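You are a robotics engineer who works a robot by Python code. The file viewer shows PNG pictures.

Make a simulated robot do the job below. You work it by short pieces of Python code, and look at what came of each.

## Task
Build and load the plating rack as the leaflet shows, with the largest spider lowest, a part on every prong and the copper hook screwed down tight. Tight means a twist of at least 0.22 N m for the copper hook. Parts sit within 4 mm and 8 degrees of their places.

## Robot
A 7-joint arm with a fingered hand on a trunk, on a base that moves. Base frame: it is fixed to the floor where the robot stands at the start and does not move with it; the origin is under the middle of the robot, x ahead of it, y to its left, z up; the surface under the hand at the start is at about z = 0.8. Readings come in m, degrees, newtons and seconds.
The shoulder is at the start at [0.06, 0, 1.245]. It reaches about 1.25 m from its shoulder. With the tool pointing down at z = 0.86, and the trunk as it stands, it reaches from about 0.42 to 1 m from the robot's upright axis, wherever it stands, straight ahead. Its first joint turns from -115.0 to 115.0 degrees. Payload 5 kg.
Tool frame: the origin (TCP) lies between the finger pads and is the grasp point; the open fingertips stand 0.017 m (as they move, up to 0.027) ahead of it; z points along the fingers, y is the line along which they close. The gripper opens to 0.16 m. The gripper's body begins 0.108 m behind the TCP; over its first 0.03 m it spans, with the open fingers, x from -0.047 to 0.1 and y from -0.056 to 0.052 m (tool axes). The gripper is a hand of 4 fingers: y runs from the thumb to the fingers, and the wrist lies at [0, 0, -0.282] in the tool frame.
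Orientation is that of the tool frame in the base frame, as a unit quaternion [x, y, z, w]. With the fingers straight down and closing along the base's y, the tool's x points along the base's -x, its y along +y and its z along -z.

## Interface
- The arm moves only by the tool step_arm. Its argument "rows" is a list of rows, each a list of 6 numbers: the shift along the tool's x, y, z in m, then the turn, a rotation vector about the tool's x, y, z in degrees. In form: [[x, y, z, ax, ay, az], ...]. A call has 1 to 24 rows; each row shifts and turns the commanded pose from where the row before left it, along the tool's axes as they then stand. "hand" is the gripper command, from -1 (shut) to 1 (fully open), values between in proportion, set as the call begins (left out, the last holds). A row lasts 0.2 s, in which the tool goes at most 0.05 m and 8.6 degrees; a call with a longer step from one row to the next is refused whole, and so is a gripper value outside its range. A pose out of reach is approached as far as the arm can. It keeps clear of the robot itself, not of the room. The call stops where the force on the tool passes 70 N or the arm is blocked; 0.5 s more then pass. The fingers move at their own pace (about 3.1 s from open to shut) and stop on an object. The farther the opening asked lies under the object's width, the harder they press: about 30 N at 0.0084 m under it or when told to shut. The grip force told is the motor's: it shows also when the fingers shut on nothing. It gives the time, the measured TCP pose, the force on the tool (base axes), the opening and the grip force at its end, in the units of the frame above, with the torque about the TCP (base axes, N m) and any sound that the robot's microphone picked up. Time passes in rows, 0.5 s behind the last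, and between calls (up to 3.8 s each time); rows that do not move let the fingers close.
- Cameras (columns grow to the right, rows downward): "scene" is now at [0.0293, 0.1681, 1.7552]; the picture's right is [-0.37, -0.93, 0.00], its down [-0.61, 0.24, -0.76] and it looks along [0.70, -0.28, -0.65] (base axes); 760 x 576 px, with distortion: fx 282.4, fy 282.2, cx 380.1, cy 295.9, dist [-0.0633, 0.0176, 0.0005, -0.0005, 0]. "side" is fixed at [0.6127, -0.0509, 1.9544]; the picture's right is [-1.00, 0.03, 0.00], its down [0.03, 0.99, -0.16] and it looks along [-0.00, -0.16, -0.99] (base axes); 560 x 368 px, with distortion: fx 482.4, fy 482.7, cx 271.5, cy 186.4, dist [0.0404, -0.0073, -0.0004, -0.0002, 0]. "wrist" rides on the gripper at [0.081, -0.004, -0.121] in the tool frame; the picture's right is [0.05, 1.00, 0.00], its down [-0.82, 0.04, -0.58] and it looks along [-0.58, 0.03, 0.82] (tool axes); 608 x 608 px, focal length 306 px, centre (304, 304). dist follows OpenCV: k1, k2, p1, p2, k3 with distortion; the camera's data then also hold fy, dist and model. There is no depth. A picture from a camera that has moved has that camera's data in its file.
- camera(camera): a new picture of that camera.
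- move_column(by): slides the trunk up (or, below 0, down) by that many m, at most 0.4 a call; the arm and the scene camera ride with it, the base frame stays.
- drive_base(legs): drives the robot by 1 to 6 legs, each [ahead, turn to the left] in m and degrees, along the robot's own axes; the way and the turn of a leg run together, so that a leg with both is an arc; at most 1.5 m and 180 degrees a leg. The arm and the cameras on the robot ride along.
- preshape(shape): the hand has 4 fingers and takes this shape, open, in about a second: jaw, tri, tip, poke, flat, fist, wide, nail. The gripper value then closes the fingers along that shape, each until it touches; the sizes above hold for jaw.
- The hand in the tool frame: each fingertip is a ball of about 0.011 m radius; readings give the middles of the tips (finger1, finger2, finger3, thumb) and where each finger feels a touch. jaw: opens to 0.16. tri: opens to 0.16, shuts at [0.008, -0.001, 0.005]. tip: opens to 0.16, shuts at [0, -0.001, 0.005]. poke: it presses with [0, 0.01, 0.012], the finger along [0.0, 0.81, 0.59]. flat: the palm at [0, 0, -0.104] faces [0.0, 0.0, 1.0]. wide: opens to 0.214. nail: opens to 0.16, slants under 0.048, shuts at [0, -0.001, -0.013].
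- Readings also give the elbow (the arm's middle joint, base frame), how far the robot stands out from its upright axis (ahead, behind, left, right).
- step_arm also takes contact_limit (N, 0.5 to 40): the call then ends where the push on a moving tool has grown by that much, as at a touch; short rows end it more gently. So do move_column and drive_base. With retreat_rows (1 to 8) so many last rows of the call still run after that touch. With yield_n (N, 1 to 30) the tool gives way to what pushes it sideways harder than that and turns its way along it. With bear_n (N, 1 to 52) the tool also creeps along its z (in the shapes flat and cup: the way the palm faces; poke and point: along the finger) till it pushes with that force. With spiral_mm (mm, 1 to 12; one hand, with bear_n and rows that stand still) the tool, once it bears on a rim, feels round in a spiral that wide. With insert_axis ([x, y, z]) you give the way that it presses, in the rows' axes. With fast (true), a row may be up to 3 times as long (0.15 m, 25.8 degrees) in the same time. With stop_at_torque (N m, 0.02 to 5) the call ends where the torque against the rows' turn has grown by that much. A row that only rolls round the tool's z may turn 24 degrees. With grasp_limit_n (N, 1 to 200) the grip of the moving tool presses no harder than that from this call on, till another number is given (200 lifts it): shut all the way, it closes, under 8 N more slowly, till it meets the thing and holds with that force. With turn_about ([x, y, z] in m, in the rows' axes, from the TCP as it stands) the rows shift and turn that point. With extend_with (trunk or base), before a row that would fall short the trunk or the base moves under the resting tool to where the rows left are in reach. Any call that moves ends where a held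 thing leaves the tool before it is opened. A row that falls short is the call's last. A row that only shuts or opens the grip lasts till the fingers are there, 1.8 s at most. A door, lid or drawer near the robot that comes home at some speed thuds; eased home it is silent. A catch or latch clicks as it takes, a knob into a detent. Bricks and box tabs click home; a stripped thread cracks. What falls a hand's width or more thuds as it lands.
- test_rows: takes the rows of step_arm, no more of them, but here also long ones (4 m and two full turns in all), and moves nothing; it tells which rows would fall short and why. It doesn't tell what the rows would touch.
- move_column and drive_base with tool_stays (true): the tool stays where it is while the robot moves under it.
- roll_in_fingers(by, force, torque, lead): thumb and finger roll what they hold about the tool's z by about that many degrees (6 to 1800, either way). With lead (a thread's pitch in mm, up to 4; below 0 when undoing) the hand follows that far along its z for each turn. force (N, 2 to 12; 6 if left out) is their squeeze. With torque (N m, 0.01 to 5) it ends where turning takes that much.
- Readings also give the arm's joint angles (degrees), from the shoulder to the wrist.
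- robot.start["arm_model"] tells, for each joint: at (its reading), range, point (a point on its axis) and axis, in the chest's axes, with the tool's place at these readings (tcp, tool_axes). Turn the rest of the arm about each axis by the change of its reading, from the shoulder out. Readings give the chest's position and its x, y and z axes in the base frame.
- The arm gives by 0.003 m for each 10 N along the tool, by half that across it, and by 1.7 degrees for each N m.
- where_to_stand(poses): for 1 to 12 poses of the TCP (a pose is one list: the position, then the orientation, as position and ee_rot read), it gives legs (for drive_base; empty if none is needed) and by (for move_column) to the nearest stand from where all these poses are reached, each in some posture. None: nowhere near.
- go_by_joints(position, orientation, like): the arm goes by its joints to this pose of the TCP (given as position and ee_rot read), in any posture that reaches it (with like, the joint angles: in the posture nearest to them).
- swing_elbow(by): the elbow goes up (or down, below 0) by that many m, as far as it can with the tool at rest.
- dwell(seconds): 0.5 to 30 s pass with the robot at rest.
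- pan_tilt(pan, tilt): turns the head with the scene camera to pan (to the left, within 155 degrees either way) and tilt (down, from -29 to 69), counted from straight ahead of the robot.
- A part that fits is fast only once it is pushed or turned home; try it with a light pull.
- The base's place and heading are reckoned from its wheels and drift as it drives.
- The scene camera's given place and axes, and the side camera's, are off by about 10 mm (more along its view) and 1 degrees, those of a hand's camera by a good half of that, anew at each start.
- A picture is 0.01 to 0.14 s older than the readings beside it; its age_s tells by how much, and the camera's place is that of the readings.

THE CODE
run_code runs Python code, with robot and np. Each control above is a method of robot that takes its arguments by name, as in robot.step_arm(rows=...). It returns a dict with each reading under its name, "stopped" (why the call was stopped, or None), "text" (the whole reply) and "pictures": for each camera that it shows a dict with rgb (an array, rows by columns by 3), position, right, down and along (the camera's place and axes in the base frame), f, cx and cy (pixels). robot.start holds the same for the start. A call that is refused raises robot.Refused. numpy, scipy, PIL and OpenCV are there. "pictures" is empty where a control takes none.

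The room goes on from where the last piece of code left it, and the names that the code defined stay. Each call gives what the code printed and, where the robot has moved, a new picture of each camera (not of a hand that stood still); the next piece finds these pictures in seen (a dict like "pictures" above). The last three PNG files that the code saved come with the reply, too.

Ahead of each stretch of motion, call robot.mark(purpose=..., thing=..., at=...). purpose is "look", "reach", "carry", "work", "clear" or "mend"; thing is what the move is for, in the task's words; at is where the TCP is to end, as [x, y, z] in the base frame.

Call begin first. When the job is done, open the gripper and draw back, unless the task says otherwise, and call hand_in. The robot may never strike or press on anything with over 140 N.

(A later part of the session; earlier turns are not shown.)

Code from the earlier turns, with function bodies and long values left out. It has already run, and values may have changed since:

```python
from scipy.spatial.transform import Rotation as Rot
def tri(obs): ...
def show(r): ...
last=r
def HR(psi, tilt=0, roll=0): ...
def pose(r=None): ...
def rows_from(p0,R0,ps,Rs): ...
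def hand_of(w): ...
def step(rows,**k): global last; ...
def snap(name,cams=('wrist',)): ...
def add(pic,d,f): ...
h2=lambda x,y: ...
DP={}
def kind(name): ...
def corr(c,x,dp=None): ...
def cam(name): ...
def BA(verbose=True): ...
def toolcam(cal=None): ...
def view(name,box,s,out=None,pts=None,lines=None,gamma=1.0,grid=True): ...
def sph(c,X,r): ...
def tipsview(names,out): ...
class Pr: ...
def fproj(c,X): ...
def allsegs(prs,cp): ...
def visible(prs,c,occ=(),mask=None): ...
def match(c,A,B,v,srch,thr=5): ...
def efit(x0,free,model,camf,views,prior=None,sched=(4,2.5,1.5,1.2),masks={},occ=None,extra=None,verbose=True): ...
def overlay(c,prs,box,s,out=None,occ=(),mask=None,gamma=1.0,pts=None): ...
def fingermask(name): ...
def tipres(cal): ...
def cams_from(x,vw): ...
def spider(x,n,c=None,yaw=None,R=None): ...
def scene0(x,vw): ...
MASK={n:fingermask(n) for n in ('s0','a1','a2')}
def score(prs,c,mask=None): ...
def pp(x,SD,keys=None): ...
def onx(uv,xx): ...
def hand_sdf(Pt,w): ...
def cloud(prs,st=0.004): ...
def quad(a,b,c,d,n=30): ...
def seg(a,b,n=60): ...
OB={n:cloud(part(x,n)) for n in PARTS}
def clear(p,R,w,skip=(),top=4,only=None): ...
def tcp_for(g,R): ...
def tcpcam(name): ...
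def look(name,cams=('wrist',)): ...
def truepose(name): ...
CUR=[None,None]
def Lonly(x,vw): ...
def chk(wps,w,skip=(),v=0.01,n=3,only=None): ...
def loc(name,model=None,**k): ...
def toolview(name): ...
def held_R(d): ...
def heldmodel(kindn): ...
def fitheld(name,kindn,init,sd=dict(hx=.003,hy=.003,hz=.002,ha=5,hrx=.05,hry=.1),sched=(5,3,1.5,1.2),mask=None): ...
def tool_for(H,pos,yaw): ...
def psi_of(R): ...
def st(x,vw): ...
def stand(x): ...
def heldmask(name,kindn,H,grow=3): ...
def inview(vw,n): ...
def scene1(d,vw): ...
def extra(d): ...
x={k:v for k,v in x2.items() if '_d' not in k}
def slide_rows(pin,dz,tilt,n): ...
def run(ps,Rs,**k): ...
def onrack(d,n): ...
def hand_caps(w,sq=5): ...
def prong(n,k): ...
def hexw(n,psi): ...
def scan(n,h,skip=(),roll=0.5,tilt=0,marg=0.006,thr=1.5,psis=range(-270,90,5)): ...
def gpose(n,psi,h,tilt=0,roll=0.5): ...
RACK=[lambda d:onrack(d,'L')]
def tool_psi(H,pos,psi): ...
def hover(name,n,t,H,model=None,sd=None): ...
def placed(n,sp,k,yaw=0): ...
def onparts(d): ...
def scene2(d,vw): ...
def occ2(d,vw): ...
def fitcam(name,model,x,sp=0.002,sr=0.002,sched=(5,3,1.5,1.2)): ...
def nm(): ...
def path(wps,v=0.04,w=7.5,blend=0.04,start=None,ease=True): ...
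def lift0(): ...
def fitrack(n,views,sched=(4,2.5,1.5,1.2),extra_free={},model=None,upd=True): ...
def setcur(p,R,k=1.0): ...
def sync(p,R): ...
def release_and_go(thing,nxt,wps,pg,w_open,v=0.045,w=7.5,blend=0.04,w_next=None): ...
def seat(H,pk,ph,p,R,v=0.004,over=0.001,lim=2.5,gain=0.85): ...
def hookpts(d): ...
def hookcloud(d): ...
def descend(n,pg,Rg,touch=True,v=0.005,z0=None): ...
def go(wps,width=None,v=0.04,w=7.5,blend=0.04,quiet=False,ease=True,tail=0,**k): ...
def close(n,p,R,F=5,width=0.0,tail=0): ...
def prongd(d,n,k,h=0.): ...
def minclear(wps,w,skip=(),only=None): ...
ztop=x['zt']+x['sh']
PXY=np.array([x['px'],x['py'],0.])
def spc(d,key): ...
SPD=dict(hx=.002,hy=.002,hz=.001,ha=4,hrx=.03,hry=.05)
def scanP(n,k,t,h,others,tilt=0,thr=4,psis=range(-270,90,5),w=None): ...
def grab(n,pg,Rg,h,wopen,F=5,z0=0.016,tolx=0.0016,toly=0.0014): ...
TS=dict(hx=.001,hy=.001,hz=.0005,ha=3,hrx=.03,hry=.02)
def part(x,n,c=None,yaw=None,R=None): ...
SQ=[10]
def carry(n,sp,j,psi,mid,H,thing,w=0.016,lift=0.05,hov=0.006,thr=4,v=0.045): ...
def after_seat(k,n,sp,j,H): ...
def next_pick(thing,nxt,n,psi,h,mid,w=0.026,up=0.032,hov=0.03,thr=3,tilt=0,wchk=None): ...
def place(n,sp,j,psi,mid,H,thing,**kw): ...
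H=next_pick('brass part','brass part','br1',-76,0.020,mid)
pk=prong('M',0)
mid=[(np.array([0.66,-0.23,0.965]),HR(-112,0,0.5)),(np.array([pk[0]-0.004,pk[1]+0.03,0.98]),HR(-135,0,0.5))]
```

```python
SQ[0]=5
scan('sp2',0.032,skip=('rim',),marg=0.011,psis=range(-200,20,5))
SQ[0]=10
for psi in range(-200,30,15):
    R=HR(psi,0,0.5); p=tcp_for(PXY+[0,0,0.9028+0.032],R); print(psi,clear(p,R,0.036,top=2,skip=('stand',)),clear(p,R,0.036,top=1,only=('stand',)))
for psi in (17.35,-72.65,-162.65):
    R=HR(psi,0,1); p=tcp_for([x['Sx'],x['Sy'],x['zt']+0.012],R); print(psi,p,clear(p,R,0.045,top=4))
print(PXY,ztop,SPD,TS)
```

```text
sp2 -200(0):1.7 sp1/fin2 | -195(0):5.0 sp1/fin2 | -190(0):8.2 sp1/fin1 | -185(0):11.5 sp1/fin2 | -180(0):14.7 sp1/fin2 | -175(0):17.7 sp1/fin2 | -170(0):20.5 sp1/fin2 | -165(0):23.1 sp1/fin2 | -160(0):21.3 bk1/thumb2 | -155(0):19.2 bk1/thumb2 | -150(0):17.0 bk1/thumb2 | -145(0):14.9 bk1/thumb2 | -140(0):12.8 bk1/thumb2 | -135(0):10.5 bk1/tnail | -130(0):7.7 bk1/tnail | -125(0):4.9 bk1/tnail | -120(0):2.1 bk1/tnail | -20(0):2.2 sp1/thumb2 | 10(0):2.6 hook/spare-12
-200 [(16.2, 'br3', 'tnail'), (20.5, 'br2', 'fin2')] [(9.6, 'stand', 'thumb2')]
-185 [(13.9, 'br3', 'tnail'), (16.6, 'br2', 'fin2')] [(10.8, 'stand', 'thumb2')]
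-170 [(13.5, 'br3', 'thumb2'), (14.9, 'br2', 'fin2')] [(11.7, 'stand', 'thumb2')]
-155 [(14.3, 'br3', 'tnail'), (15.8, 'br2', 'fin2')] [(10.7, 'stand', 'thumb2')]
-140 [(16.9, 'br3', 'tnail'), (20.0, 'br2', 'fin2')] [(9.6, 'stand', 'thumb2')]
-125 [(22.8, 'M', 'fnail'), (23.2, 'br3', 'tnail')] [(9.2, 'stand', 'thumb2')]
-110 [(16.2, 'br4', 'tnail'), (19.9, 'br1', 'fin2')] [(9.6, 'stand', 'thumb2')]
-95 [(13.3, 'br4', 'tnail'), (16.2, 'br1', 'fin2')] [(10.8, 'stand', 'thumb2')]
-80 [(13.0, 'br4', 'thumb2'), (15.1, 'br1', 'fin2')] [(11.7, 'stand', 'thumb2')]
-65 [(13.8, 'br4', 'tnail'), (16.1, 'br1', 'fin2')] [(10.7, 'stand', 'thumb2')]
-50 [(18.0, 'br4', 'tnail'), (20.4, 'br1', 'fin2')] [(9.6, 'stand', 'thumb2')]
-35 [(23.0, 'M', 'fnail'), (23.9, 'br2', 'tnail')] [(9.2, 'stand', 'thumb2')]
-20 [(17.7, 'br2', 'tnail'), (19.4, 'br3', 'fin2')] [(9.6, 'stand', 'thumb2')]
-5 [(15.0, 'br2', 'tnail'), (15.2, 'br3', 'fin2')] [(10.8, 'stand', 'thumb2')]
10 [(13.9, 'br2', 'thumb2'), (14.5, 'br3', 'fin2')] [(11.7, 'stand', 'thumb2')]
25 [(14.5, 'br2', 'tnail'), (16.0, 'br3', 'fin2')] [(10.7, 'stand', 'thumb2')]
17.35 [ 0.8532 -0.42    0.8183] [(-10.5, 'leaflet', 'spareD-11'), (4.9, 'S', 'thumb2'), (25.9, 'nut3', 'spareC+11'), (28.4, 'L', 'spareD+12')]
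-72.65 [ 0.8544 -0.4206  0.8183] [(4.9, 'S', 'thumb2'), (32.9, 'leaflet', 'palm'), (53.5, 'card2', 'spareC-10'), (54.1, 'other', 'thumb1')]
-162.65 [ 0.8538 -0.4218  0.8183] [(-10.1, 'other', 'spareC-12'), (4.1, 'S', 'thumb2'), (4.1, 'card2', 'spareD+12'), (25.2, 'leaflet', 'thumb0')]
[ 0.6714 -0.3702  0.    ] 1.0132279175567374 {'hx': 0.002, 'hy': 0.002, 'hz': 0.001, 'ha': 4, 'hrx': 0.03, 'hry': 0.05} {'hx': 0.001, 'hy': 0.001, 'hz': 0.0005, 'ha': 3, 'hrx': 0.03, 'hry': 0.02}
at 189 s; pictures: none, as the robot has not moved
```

```python
def next_pick(thing,nxt,n,psi,h,mid,w=0.026,up=0.032,hov=0.03,thr=3,tilt=0,F=5,w_next=None):
    pg,Rg=gpose(n,psi,h,tilt=tilt)
    wps=[(CUR[0]+[0,0,up],CUR[1],0.022)]+mid+[(pg+[0,0,hov+0.035],Rg),(pg+[0,0,hov],Rg,0.014)]
    SQ[0]=5; mc=minclear(wps+[(pg,Rg)],w,skip=('rim',)); print('min clearance',mc,'at grasp',clear(pg,Rg,w,skip=(n,'rim'),top=2))
    if mc[0]<thr: print('NOT moved'); return None
    robot.mark(purpose='clear',thing=thing,at=[float(a) for a in wps[0][0]])
    go([tuple(CUR)],width=w,quiet=True); print('released: w',last['grip_width'],'F',last['contact_force'],last.get('touch'),[l for l in last['text'].split('\n') if 'sound' in l or 'heard' in l])
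    robot.mark(purpose='reach',thing=nxt,at=[float(a) for a in pg])
    go(wps,v=0.045)
    k=nm(); p,R=loc(k,scene2); c=CUR[0].copy(); sync(p,R); CUR[0]=c+0.55*(p-c)
    H=grab(n,pg,Rg,h,w_next,F=F); SQ[0]=10
    return H
mid=[(np.array([0.715,-0.315,0.975]),HR(-137,0,0.5)),(np.array([0.64,-0.20,0.945]),HR(-146,0,0.5))]
H=next_pick('brass part','blue spacer','sp2',-150,0.032,mid,w=0.036,F=6)
```

```text
min clearance (5.9, 'sp2', 'thumb2', 39, 41) at grasp [(17.0, 'bk1', 'thumb2'), (30.6, 'sp1', 'fin2')]
released: w 0.0354 F [0.9, 0.0, -0.6] None []
t 193.3 pos [0.5724, -0.1448, 0.8717] F [0.6, -0.9, 0.1] T [-0.02, 0.0, -0.01] w 0.0353 gf 0.1 stop  rows 12 err [-1.6 -2.5 -0.6] [ 0.19 -0.17 -0.2 ] J [-3.8, 44.7, -22.9, 122.4, 47.7, 21.5, 1.7]
v48 cam-derived tcp [ 0.5738 -0.1452  0.8716] diff to reading (tool axes, mm) [1.1 1.  0.1] [0.11 0.04 0.  ]
{'v48': (342, 0.25)}
 cam shift mm [ 0.5   0.41 -0.15] deg [-0.04  0.16  0.03]
 true [ 0.574  -0.1449  0.8717] vs CUR [-0.1 -2.6 -0.5] [ 0.26  0.01 -0.17]
t 194.7 pos [0.5741, -0.1414, 0.8431] F [0.6, -0.7, 0.2] T [-0.01, 0.01, 0.07] w 0.0353 gf 0.1 stop  rows 6 err [0.1 0.9 0.8] [ 0.3  -0.14 -0.2 ] J [-2.0, 47.6, -20.3, 121.6, 51.1, 19.1, -1.2]
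v49 cam-derived tcp [ 0.575  -0.1422  0.8419] diff to reading (tool axes, mm) [0.4 1.2 1.2] [-0.02 -0.12 -0.02]
{'v49': (234, 0.2)}
 cam shift mm [-0.19  0.88  0.6 ] deg [0.01 0.09 0.08]
 true [ 0.5747 -0.1414  0.8426] vs CUR [0.6 0.9 0.4] [ 0.23  0.04 -0.11]
pinch point error in tool [-1.   0.1  0.4]
t 196.4 pos [0.574, -0.1416, 0.8432] F [0.3, 0.2, 0.0] T [0.02, 0.03, -0.03] w 0.0179 gf 6.3 stop  rows 2 err [-0.   0.7  0.9] [ 0.3  -0.14 -0.2 ] J [-2.0, 47.5, -20.3, 121.6, 51.1, 19.0, -1.2]
   ['mean force: [0.03, -0.02, 0.23]', 'touch: [-, [0.0015, 0.0131, 0.0059], -, [-0.0004, -0.0105, 0.0048]]']
[[0.0301, 0.1095, -0.0033], [-0.0001, 0.0211, 0.0064], [-0.0298, 0.1085, -0.0015], [0.0009, -0.0209, 0.0038]]
v50 cam-derived tcp [ 0.5749 -0.1425  0.8421] diff to reading (tool axes, mm) [0.3 1.2 1.1] [-0.04 -0.11 -0.04]
{'v50': (31, 0.13)}
 held [-1.24  0.66 37.57] yaw 150.1 tilt [0.99 0.24] sd {'hx': np.float64(0.21), 'hy': np.float64(0.14), 'hz': np.float64(0.39), 'ha': np.float64(3.0), 'hrx': np.float64(5.93), 'hry': np.float64(3.86)}
at 196 s; pictures: scene, wrist, side, a.png
```

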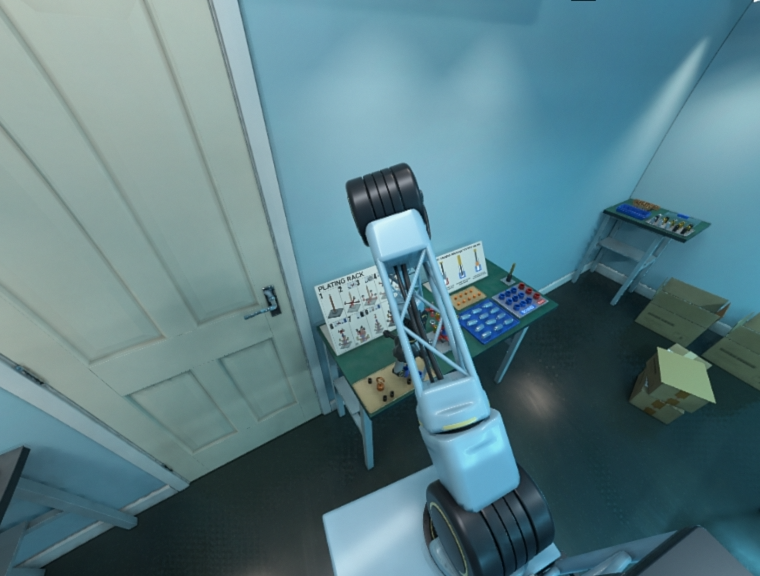

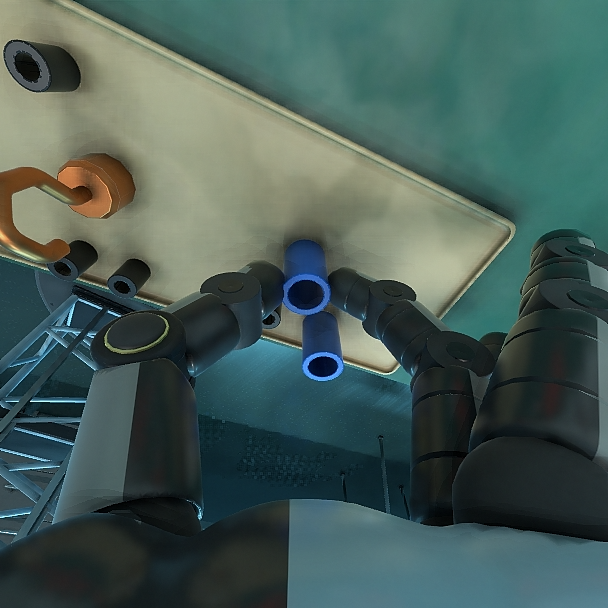

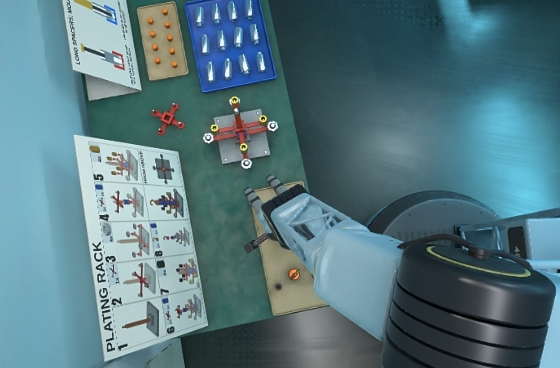

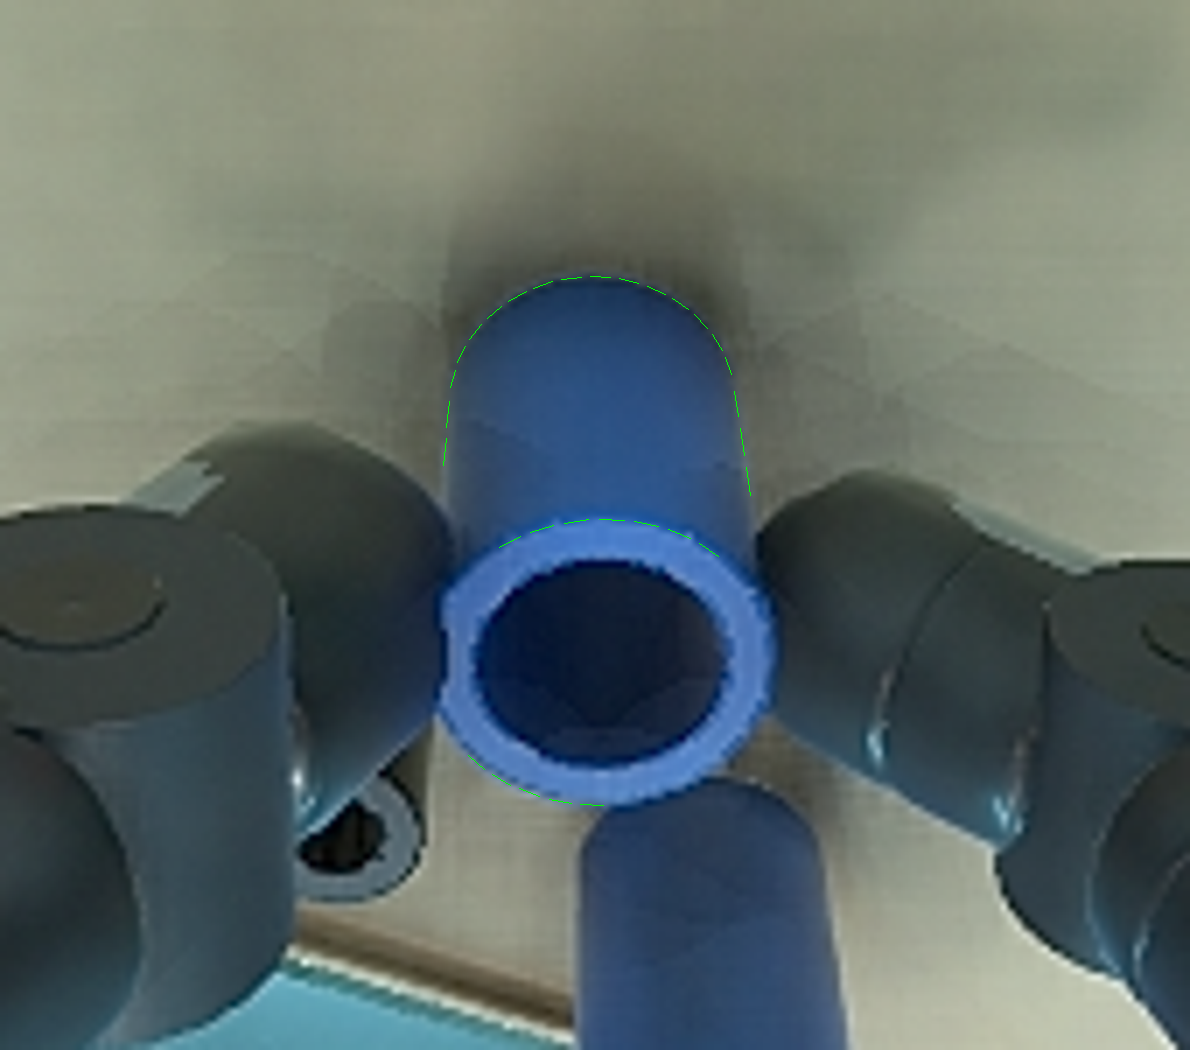

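```python
pt,Rt=tool_psi(H,PXY+[0,0,ztop+0.008],-125)
wps=[(CUR[0]+[0,0,0.016],CUR[1],0.012),(CUR[0]+[0,0,0.10],CUR[1]),(np.array([0.63,-0.27,1.075]),HR(-132,0,0.5)),(pt+[0,0,0.025],Rt),(pt,Rt,0.009)]
mc=minclear(wps,0.025,skip=('rim',)); print(mc)
assert mc[0]>5
robot.mark(purpose='carry',thing='blue spacer',at=[float(a) for a in PXY+[0,0,0.9028+H['hz']]])
go(wps,v=0.045)
k=nm(); H,p,R=hover(k,'M','sp2',H,sd=TS)
hole=p+R.apply([H['hx'],H['hy'],H['hz']]); ax=R.apply(held_R(H)[:,2]); print('post - hole',np.round((PXY+[0,0,ztop]-hole)*1e3,1),'axis',np.round(np.degrees(ax[:2]),1))
```

```text
(17.3, 'bk1', 'tnail', 0, 45)
t 199.9 pos [0.6682, -0.3669, 1.0616] F [-0.6, 0.3, 0.1] T [0.0, 0.02, -0.01] w 0.0179 gf 6.2 stop  rows 15 err [-2.9  1.4  2.8] [ 0.01 -0.1   0.02] J [7.7, 41.3, -33.5, 95.0, 27.8, 51.1, -17.1]
   ['touch: [-, [0.0023, 0.0125, 0.0054], -, [-0.0006, -0.0112, 0.0049]]']
v51 cam-derived tcp [ 0.6692 -0.3693  1.0607] diff to reading (tool axes, mm) [-1.4  2.2  1. ] [-0.    0.06  0.07]
{'v51': (39, 0.22)}
 held [-1.06  0.77 37.49] yaw 150.1 tilt [0.92 0.17] sd {'hx': np.float64(0.2), 'hy': np.float64(0.11), 'hz': np.float64(0.34), 'ha': np.float64(3.0), 'hrx': np.float64(5.18), 'hry': np.float64(4.0)}
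{'v51': (1057, 0.25)}
 cam shift mm [-0.21  1.8  -0.17] deg [ 0.   -0.05  0.04]
 true [ 0.6691 -0.3675  1.0605] vs CUR [-2.   0.8  1.7] vs reading [ 0.9 -0.6 -1.1] [ 0.06 -0.19 -0.  ]
post - hole [ 1.6 -1.  -9.8] axis [-0.2  0. ]
at 200 s; pictures: scene, wrist, side, a.png
```

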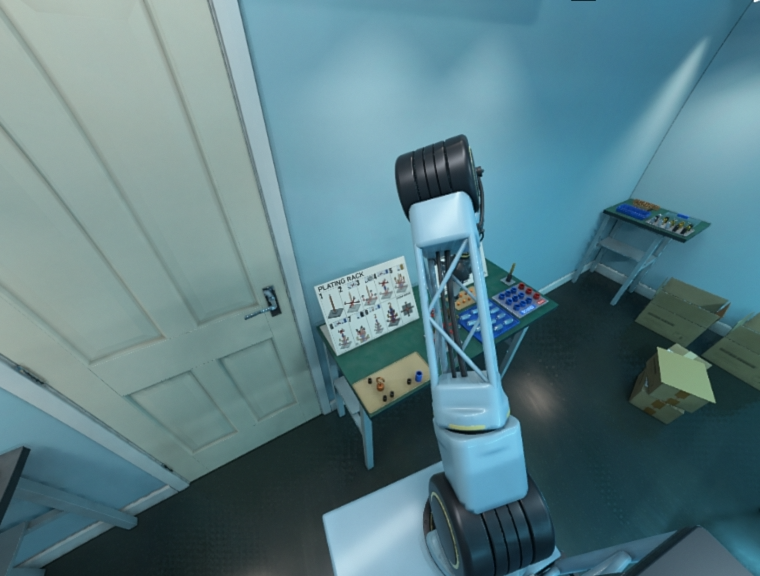

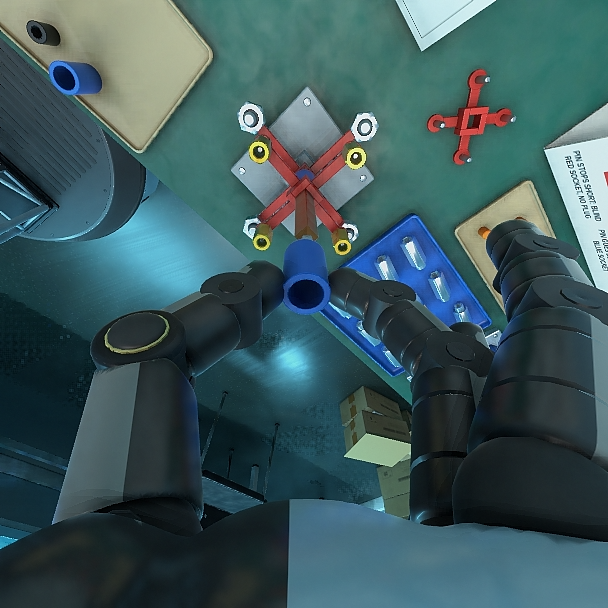

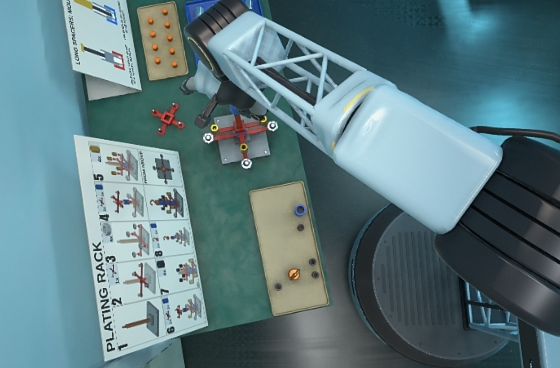

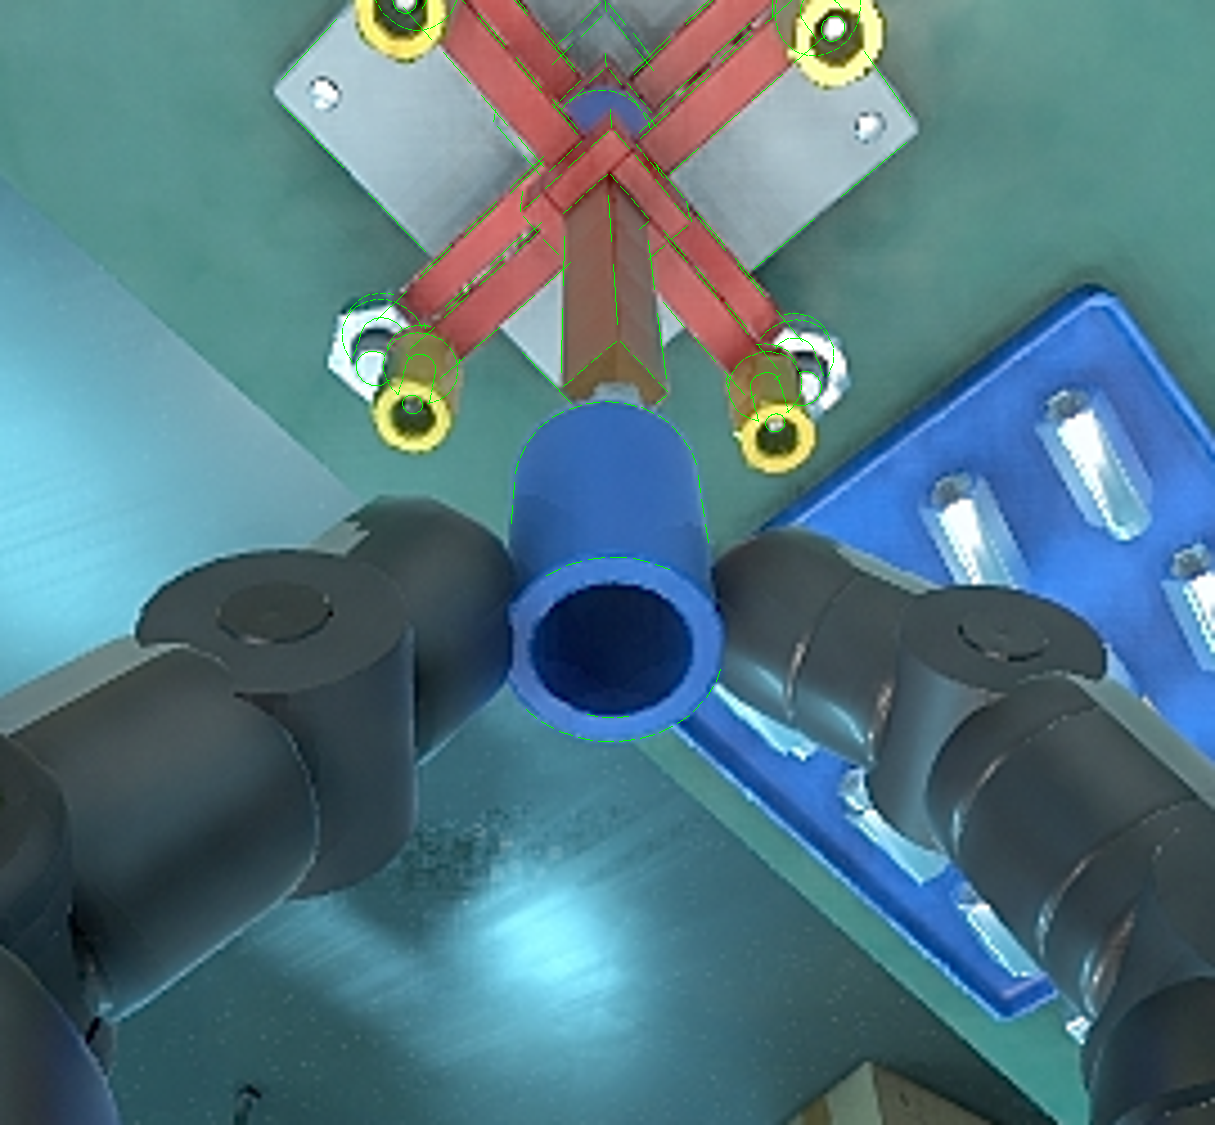

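```python
x['s2z']=x['Mz']+0.016
dv=PXY+[0,0,x['s2z']]-hole; dv[:2]*=0.75
sync(p,R); t=CUR[0]+dv
go([(np.r_[t[:2],CUR[0][2]-0.008],CUR[1]),(t+[0,0,-0.001],CUR[1])],v=0.008,contact_limit=4,blend=0.002)
k=nm(); H2,p,R=hover(k,'M','sp2',H,sd=TS)
hole=p+R.apply([H2['hx'],H2['hy'],H2['hz']]); print('seat - hole',np.round((PXY+[0,0,x['s2z']]-hole)*1e3,1))
```

```text
t 205.6 pos [0.6729, -0.3695, 0.9408] F [-2.0, -2.7, 2.0] T [-0.03, 0.04, 0.0] w 0.0171 gf 6.0 stop stopped in row 17: the force on the tool changed by as much as was asked; t rows 17 err [ 2.5 -1.3  1.5] [-0.01 -0.05  0.03] J [11.1, 50.0, -28.5, 95.7, 33.0, 41.7, -20.7]
   ['touch: [-, [0.0007, 0.0114, 0.0064], -, [-0.0011, -0.0112, 0.0051]]']
v52 cam-derived tcp [ 0.6726 -0.3697  0.9407] diff to reading (tool axes, mm) [-0.3 -0.2  0.1] [-0.07  0.05  0.07]
{'v52': (53, 0.17)}
 held [-0.59  0.37 36.91] yaw 150.1 tilt [1.09 0.68] sd {'hx': np.float64(0.2), 'hy': np.float64(0.1), 'hz': np.float64(0.39), 'ha': np.float64(3.0), 'hrx': np.float64(3.27), 'hry': np.float64(3.6)}
{'v52': (773, 0.31)}
 cam shift mm [-0.54  1.15 -0.44] deg [-0.04  0.05  0.03]
 true [ 0.672  -0.3686  0.9404] vs CUR [-0.9  0.9 -0.4] vs reading [-0.9  0.9 -0.4] [-0.04 -0.08 -0.01]
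seat - hole [-1.1 -0.4 -0.7]
at 206 s; pictures: scene, wrist, side, a.png
```

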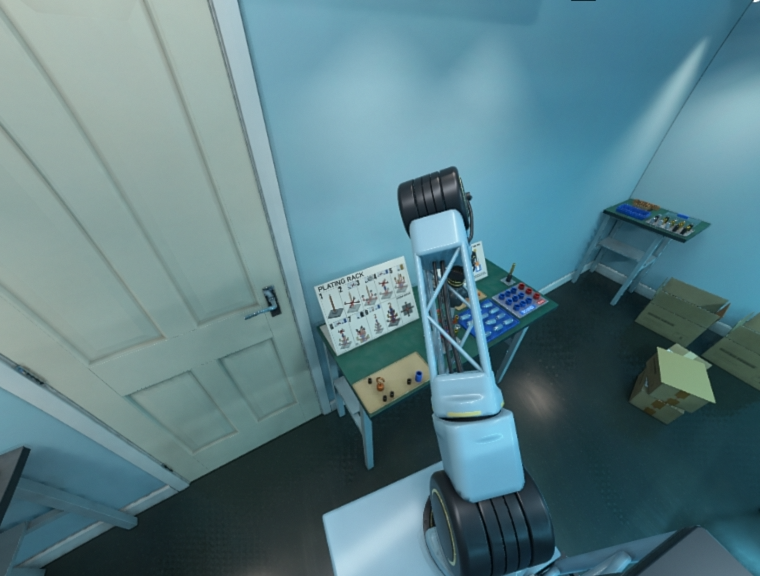

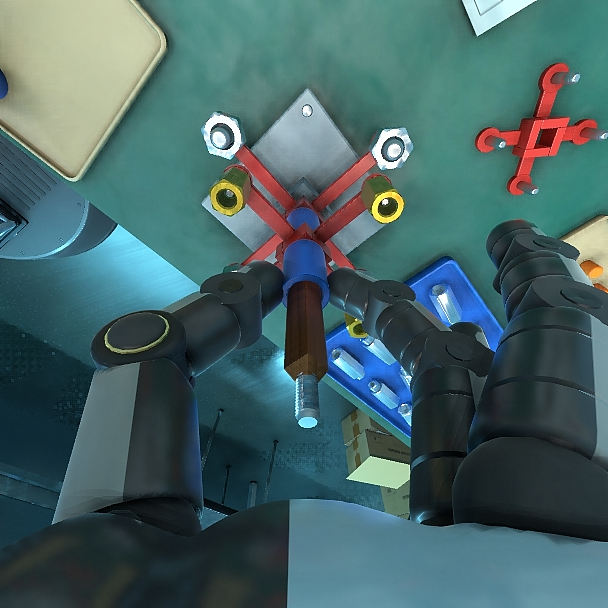

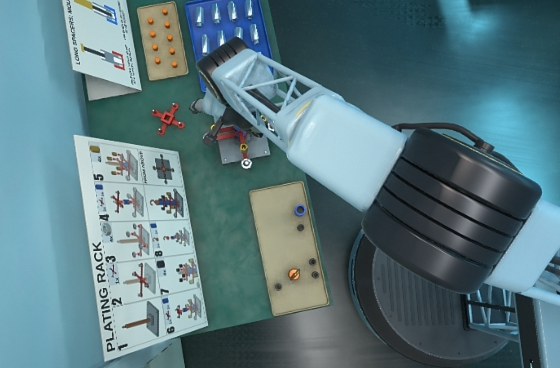

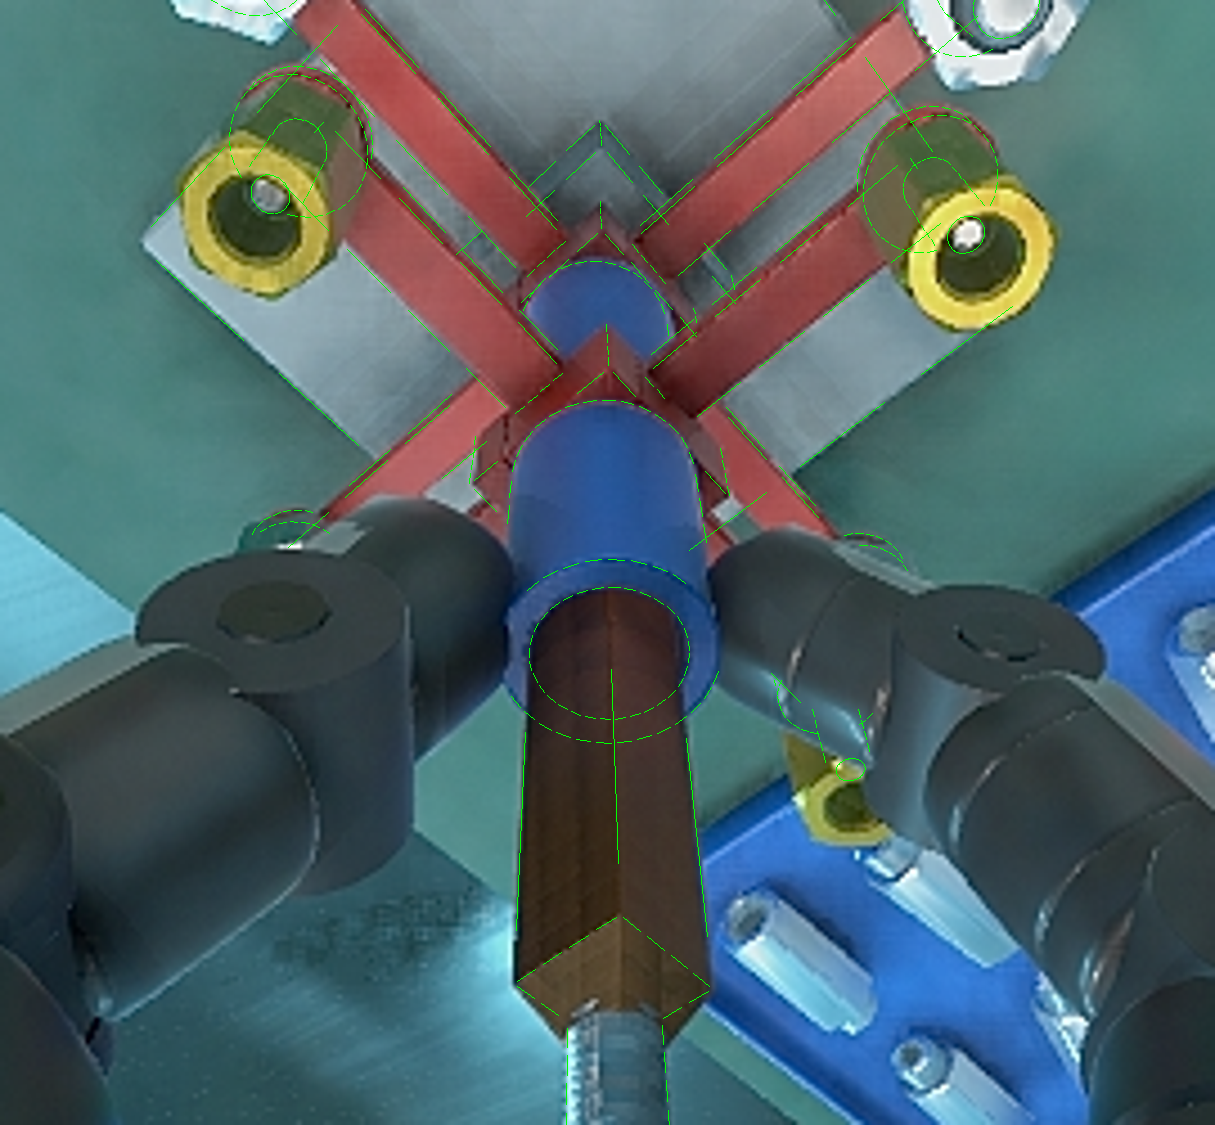

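```python
RACK.append(lambda d:spc(d,'s2z')); OB['s2']=cloud(spc(x,'s2z'))
c=CUR[0].copy(); sync(p,R); CUR[0]=c+0.6*(p-c)
views=['v46','v47','v51','v52']
d=dict(x); fr={}
for vw in views:
    for i in range(6): d[f'{vw}_d{i}']=DP.get(vw,np.zeros(6))[i]; fr[f'{vw}_d{i}']=0.002
fr.update(Sx=.002,Sy=.002,Sa=3)
d,SD=efit(d,fr,scene2,cams_from,views,masks=MASK,sched=(3,2,1.5,1.2),occ=occ2); pp(d,SD,['Sx','Sy','Sa'])
x.update({k_:d[k_] for k_ in ('Sx','Sy','Sa')}); OB['S']=cloud(spider(x,'S'))
psi=x['Sa']-45-90
Rg=HR(psi,0,1); pg=tcp_for([x['Sx'],x['Sy'],x['zt']+0.012],Rg)
ex=CUR[1].as_matrix()[:,0]
wps=[(CUR[0]+[0,0,0.014]+ex*0.006,CUR[1],0.02),(CUR[0]+[0,0,0.028]+ex*0.055,CUR[1]),(np.array([0.80,-0.385,0.945]),HR(-97,0,1)),(pg+[0,0,0.075],Rg),(pg+[0,0,0.038],Rg,0.014)]
SQ[0]=5; print(minclear(wps+[(pg,Rg)],0.045)); chk(wps,0.045,n=5)
rows,ps,Rs=path(wps+[(pg,Rg)],0.1,20,start=tuple(CUR))
print(robot.test_rows(rows=rows_from(CUR[0],CUR[1],[w_[0] for w_ in wps]+[pg],[w_[1] for w_ in wps]+[Rg]))['text'])
```

```text
{'v46': (832, 0.28), 'v47': (746, 0.34), 'v51': (1084, 0.26), 'v52': (774, 0.3)}
Sx 853.12±0.07; Sy -420.61±0.07; Sa 62.32±0.04
(4.3, 'S', 'thumb2', 34, 36)
clear [(10.7, 's2', 'thumb2', '1/32'), (13.3, 'br1', 'tnail', '16/32'), (14.8, 'stand', 'thumb2', '1/32'), (20.5, 'br3', 'tnail', '1/32'), (21.8, 'S', 'tnail', '32/32')]
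every row is in reach
fingertips at the last pose, as now bent (base frame): [[0.935, -0.363, 0.817], [0.873, -0.414, 0.814], [0.952, -0.421, 0.816], [0.833, -0.427, 0.814]]
at 206 s; pictures: scene, wrist, side
```

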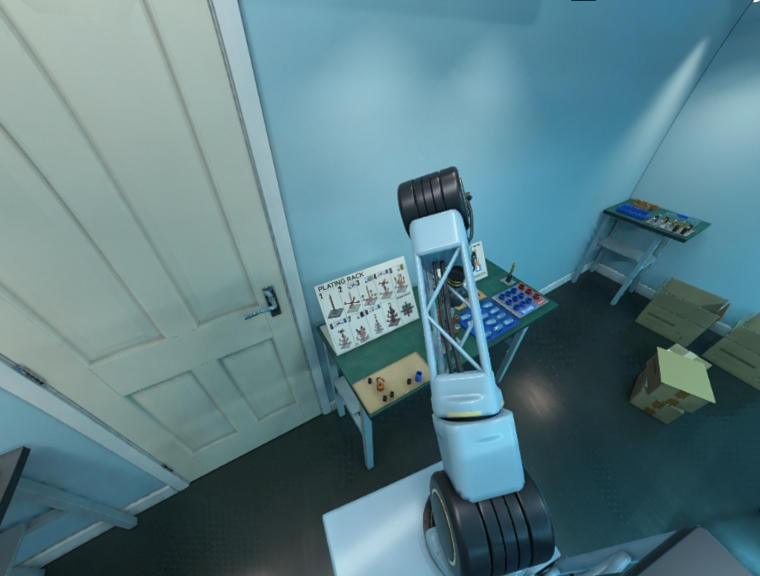

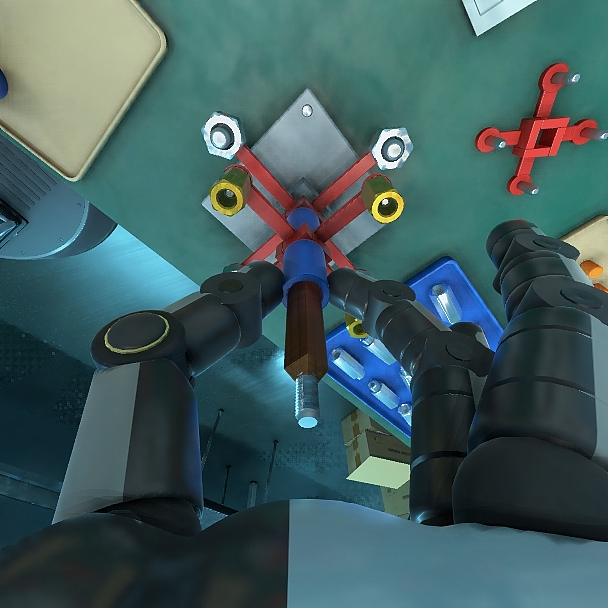

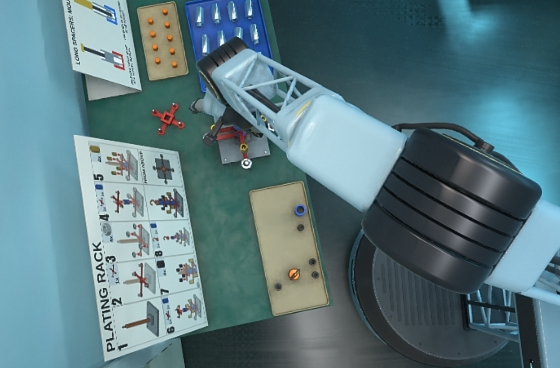

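```python
robot.mark(purpose='clear',thing='blue spacer',at=[float(a) for a in wps[1][0]])
go([tuple(CUR)],width=0.045,quiet=True); print(last['grip_width'],last['contact_force'])
robot.mark(purpose='reach',thing='small spider',at=[float(a) for a in pg])
go(wps,v=0.04)
k=nm(); p,R=loc(k,scene2); c=CUR[0].copy(); sync(p,R); CUR[0]=c+0.6*(p-c)
overlay(cam(k),scene2(x,k),(150,100,450,400),4,'a.png',mask=MASK[k],occ=onparts(x))
```

```text
0.0444 [0.2, 0.1, 0.6]
t 210.6 pos [0.8547, -0.4199, 0.8574] F [0.3, -0.1, 0.0] T [0.04, -0.02, -0.01] w 0.0444 gf 0.0 stop  rows 14 err [0.7 0.4 1.1] [-0.24  0.06 -0.23] J [21.0, 72.5, -16.5, 52.3, 19.5, 56.6, -54.1]
v53 cam-derived tcp [ 0.8548 -0.4212  0.8564] diff to reading (tool axes, mm) [-1.2 -0.3  1. ] [ 0.03 -0.09 -0.05]
{'v53': (396, 0.32)}
 cam shift mm [-0.39  1.98 -0.08] deg [-0.    0.05  0.03]
 true [ 0.8543 -0.4192  0.8563] vs CUR [ 0.3  1.1 -0. ] [-0.34  0.11 -0.16]
at 211 s; pictures: scene, wrist, side, a.png
```

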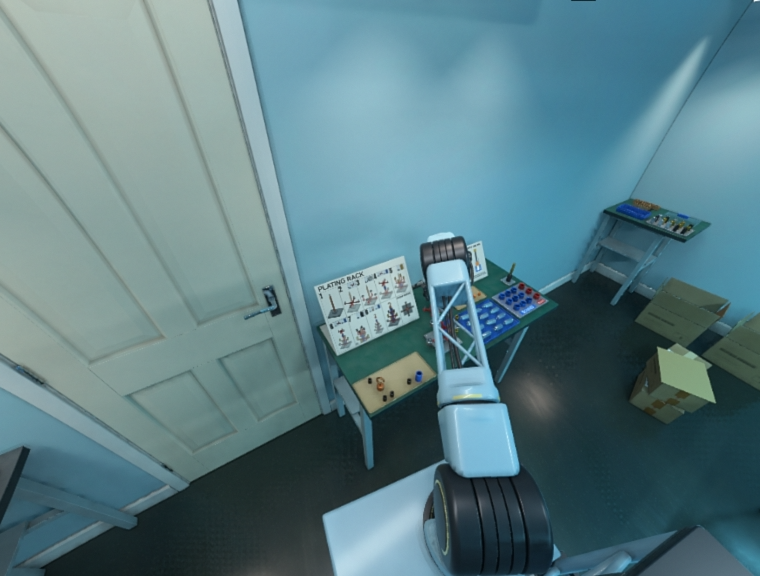

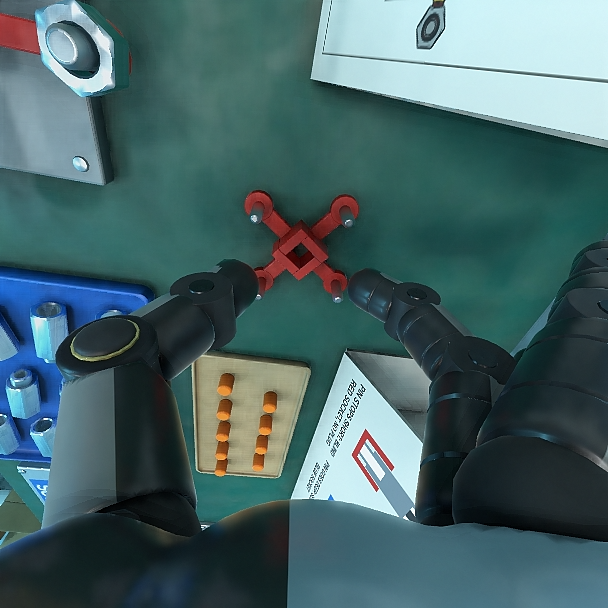

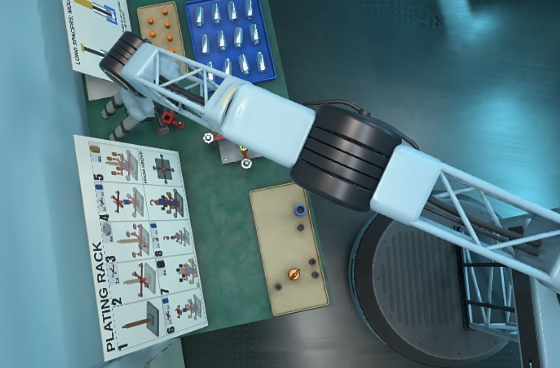

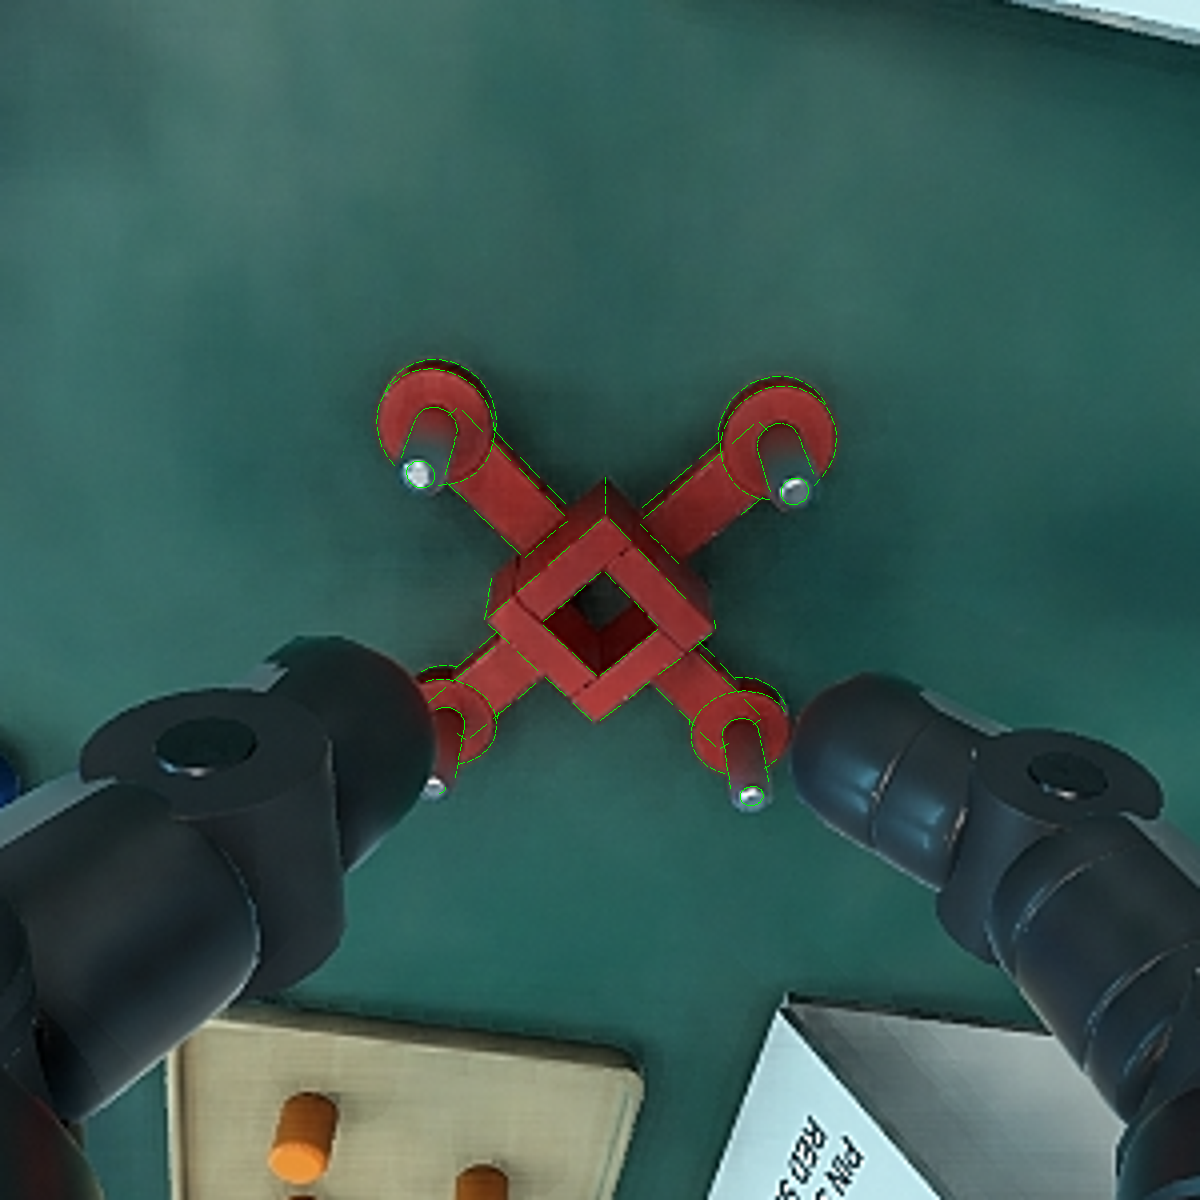

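```python
off,p,R=descend('S',pg,Rg)
view(f'v{int(nm()[1:])-1}',(200,180,420,380),5,'a.png')
```

```text
t 213.2 pos [0.8529, -0.4235, 0.8194] F [-0.1, -0.2, 0.8] T [-0.02, 0.06, -0.03] w 0.0441 gf 0.2 stop stopped in row 10: the force on the tool changed by as much as was asked; t rows 10 err [-1.1 -3.2  2.6] [-0.08  0.09  0.09] J [21.8, 75.8, -15.8, 50.2, 19.5, 55.4, -54.3]
   ['touch: [-, -, -, [0.0001, -0.0401, 0.0192]]']
v54 cam-derived tcp [ 0.8522 -0.4254  0.8182] diff to reading (tool axes, mm) [-1.6 -1.2  1.1] [0.07 0.02 0.08]
{'v54': (256, 0.47)}
 cam shift mm [ 0.48  1.31 -1.39] deg [ 0.03 -0.03  0.11]
 true [ 0.8529 -0.424   0.8168] vs CUR [ 0.  -0.5 -2.6] [-0.05  0.13  0.12]
part in tool [ 3.2  1.  15.5]
at 213 s; pictures: scene, wrist, side, a.png
```

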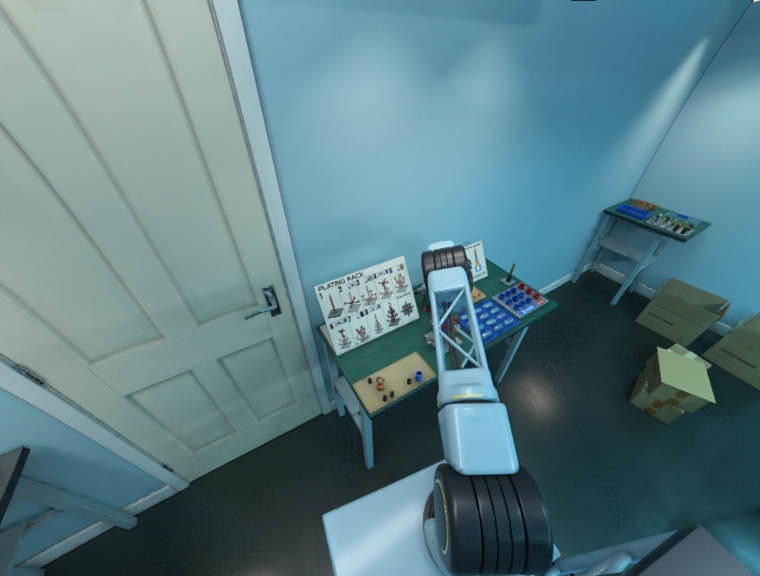

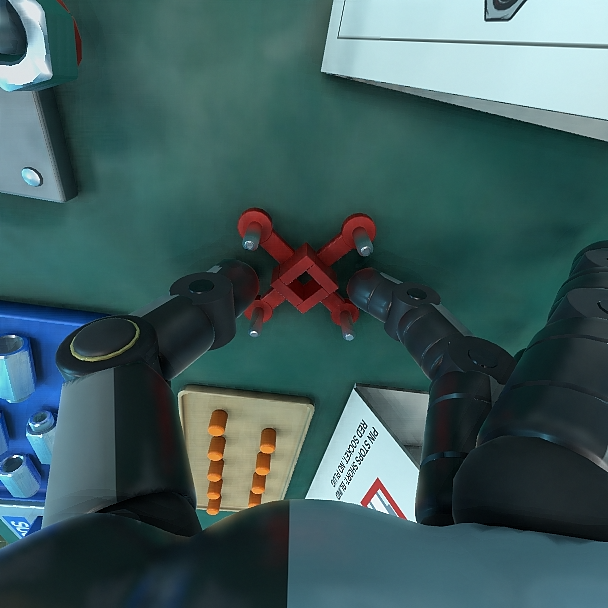

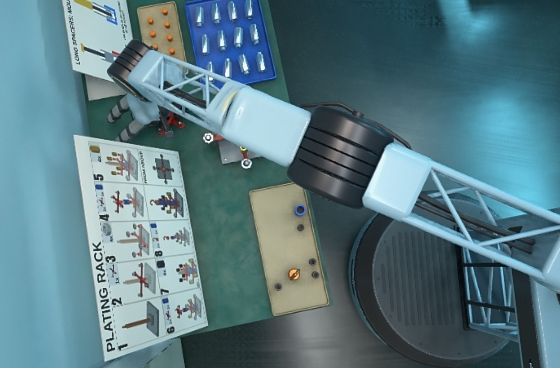

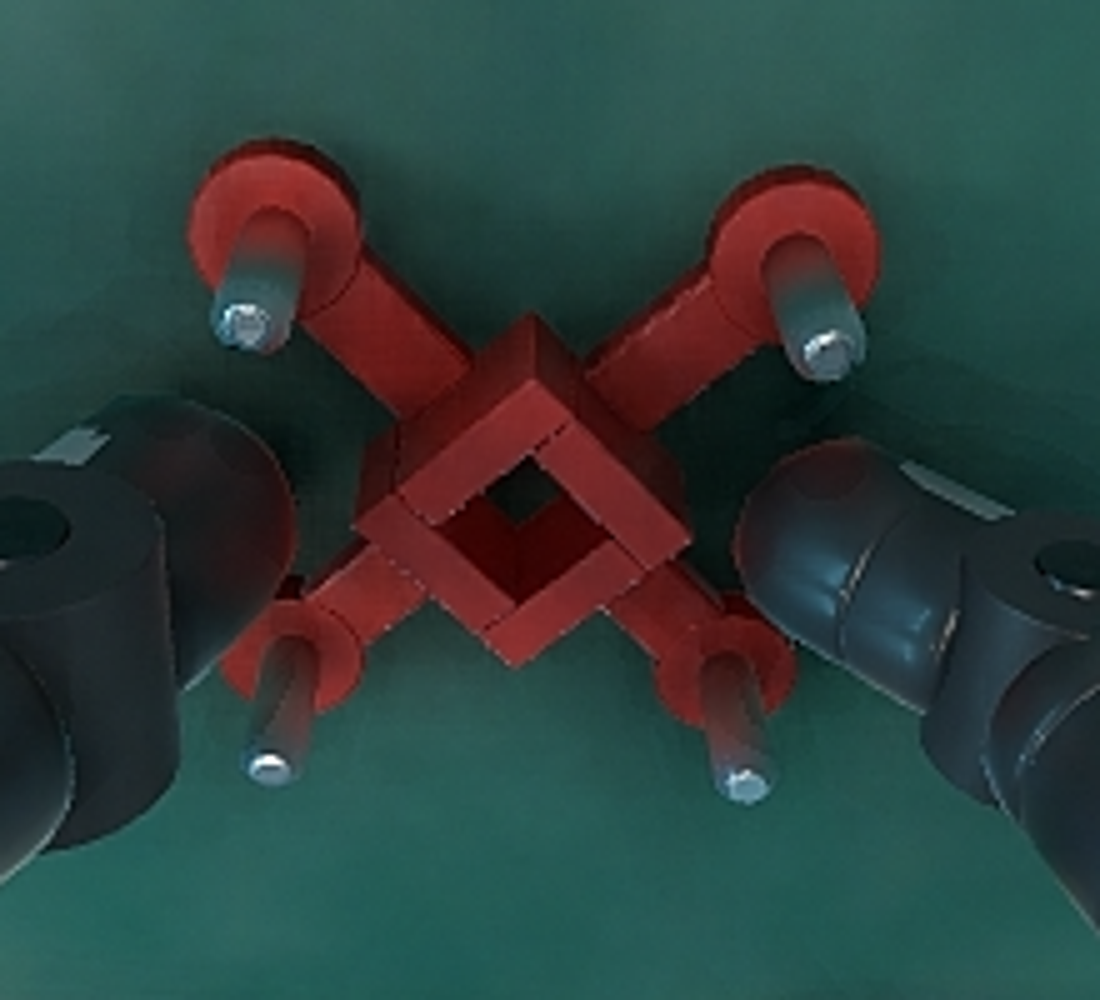

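```python
k='v54'
off=R.inv().apply(np.array([x['Sx'],x['Sy'],x['zt']])-p)
Rp=R.inv()*Rot.from_euler('z',x['Sa'],degrees=True)
H0=dict(hx=0.002,hy=0.0005,hz=0.018,hrx=0.017,hry=0.); H0['ha']=(Rot.from_matrix(held_R(H0)).inv()*Rp).as_rotvec(degrees=True)[2]
H1=fitheld(k,'S',H0,sd=dict(hx=.003,hy=.003,hz=.002,ha=5,hrx=.01,hry=.01),sched=(5,3,1.5,1.2))
overlay(toolview(k),heldmodel('S')({**x,**H1},0),(200,180,420,380),5,'a.png',mask=MASK[k],gamma=.8)
```

```text
{'v54': (380, 0.31)}
 held [ 1.03  0.43 17.74] yaw 134.9 tilt [0.71 0.01] sd {'hx': np.float64(0.08), 'hy': np.float64(0.04), 'hz': np.float64(0.13), 'ha': np.float64(0.07), 'hrx': np.float64(2.7), 'hry': np.float64(2.4)}
at 213 s; pictures: a.png
```

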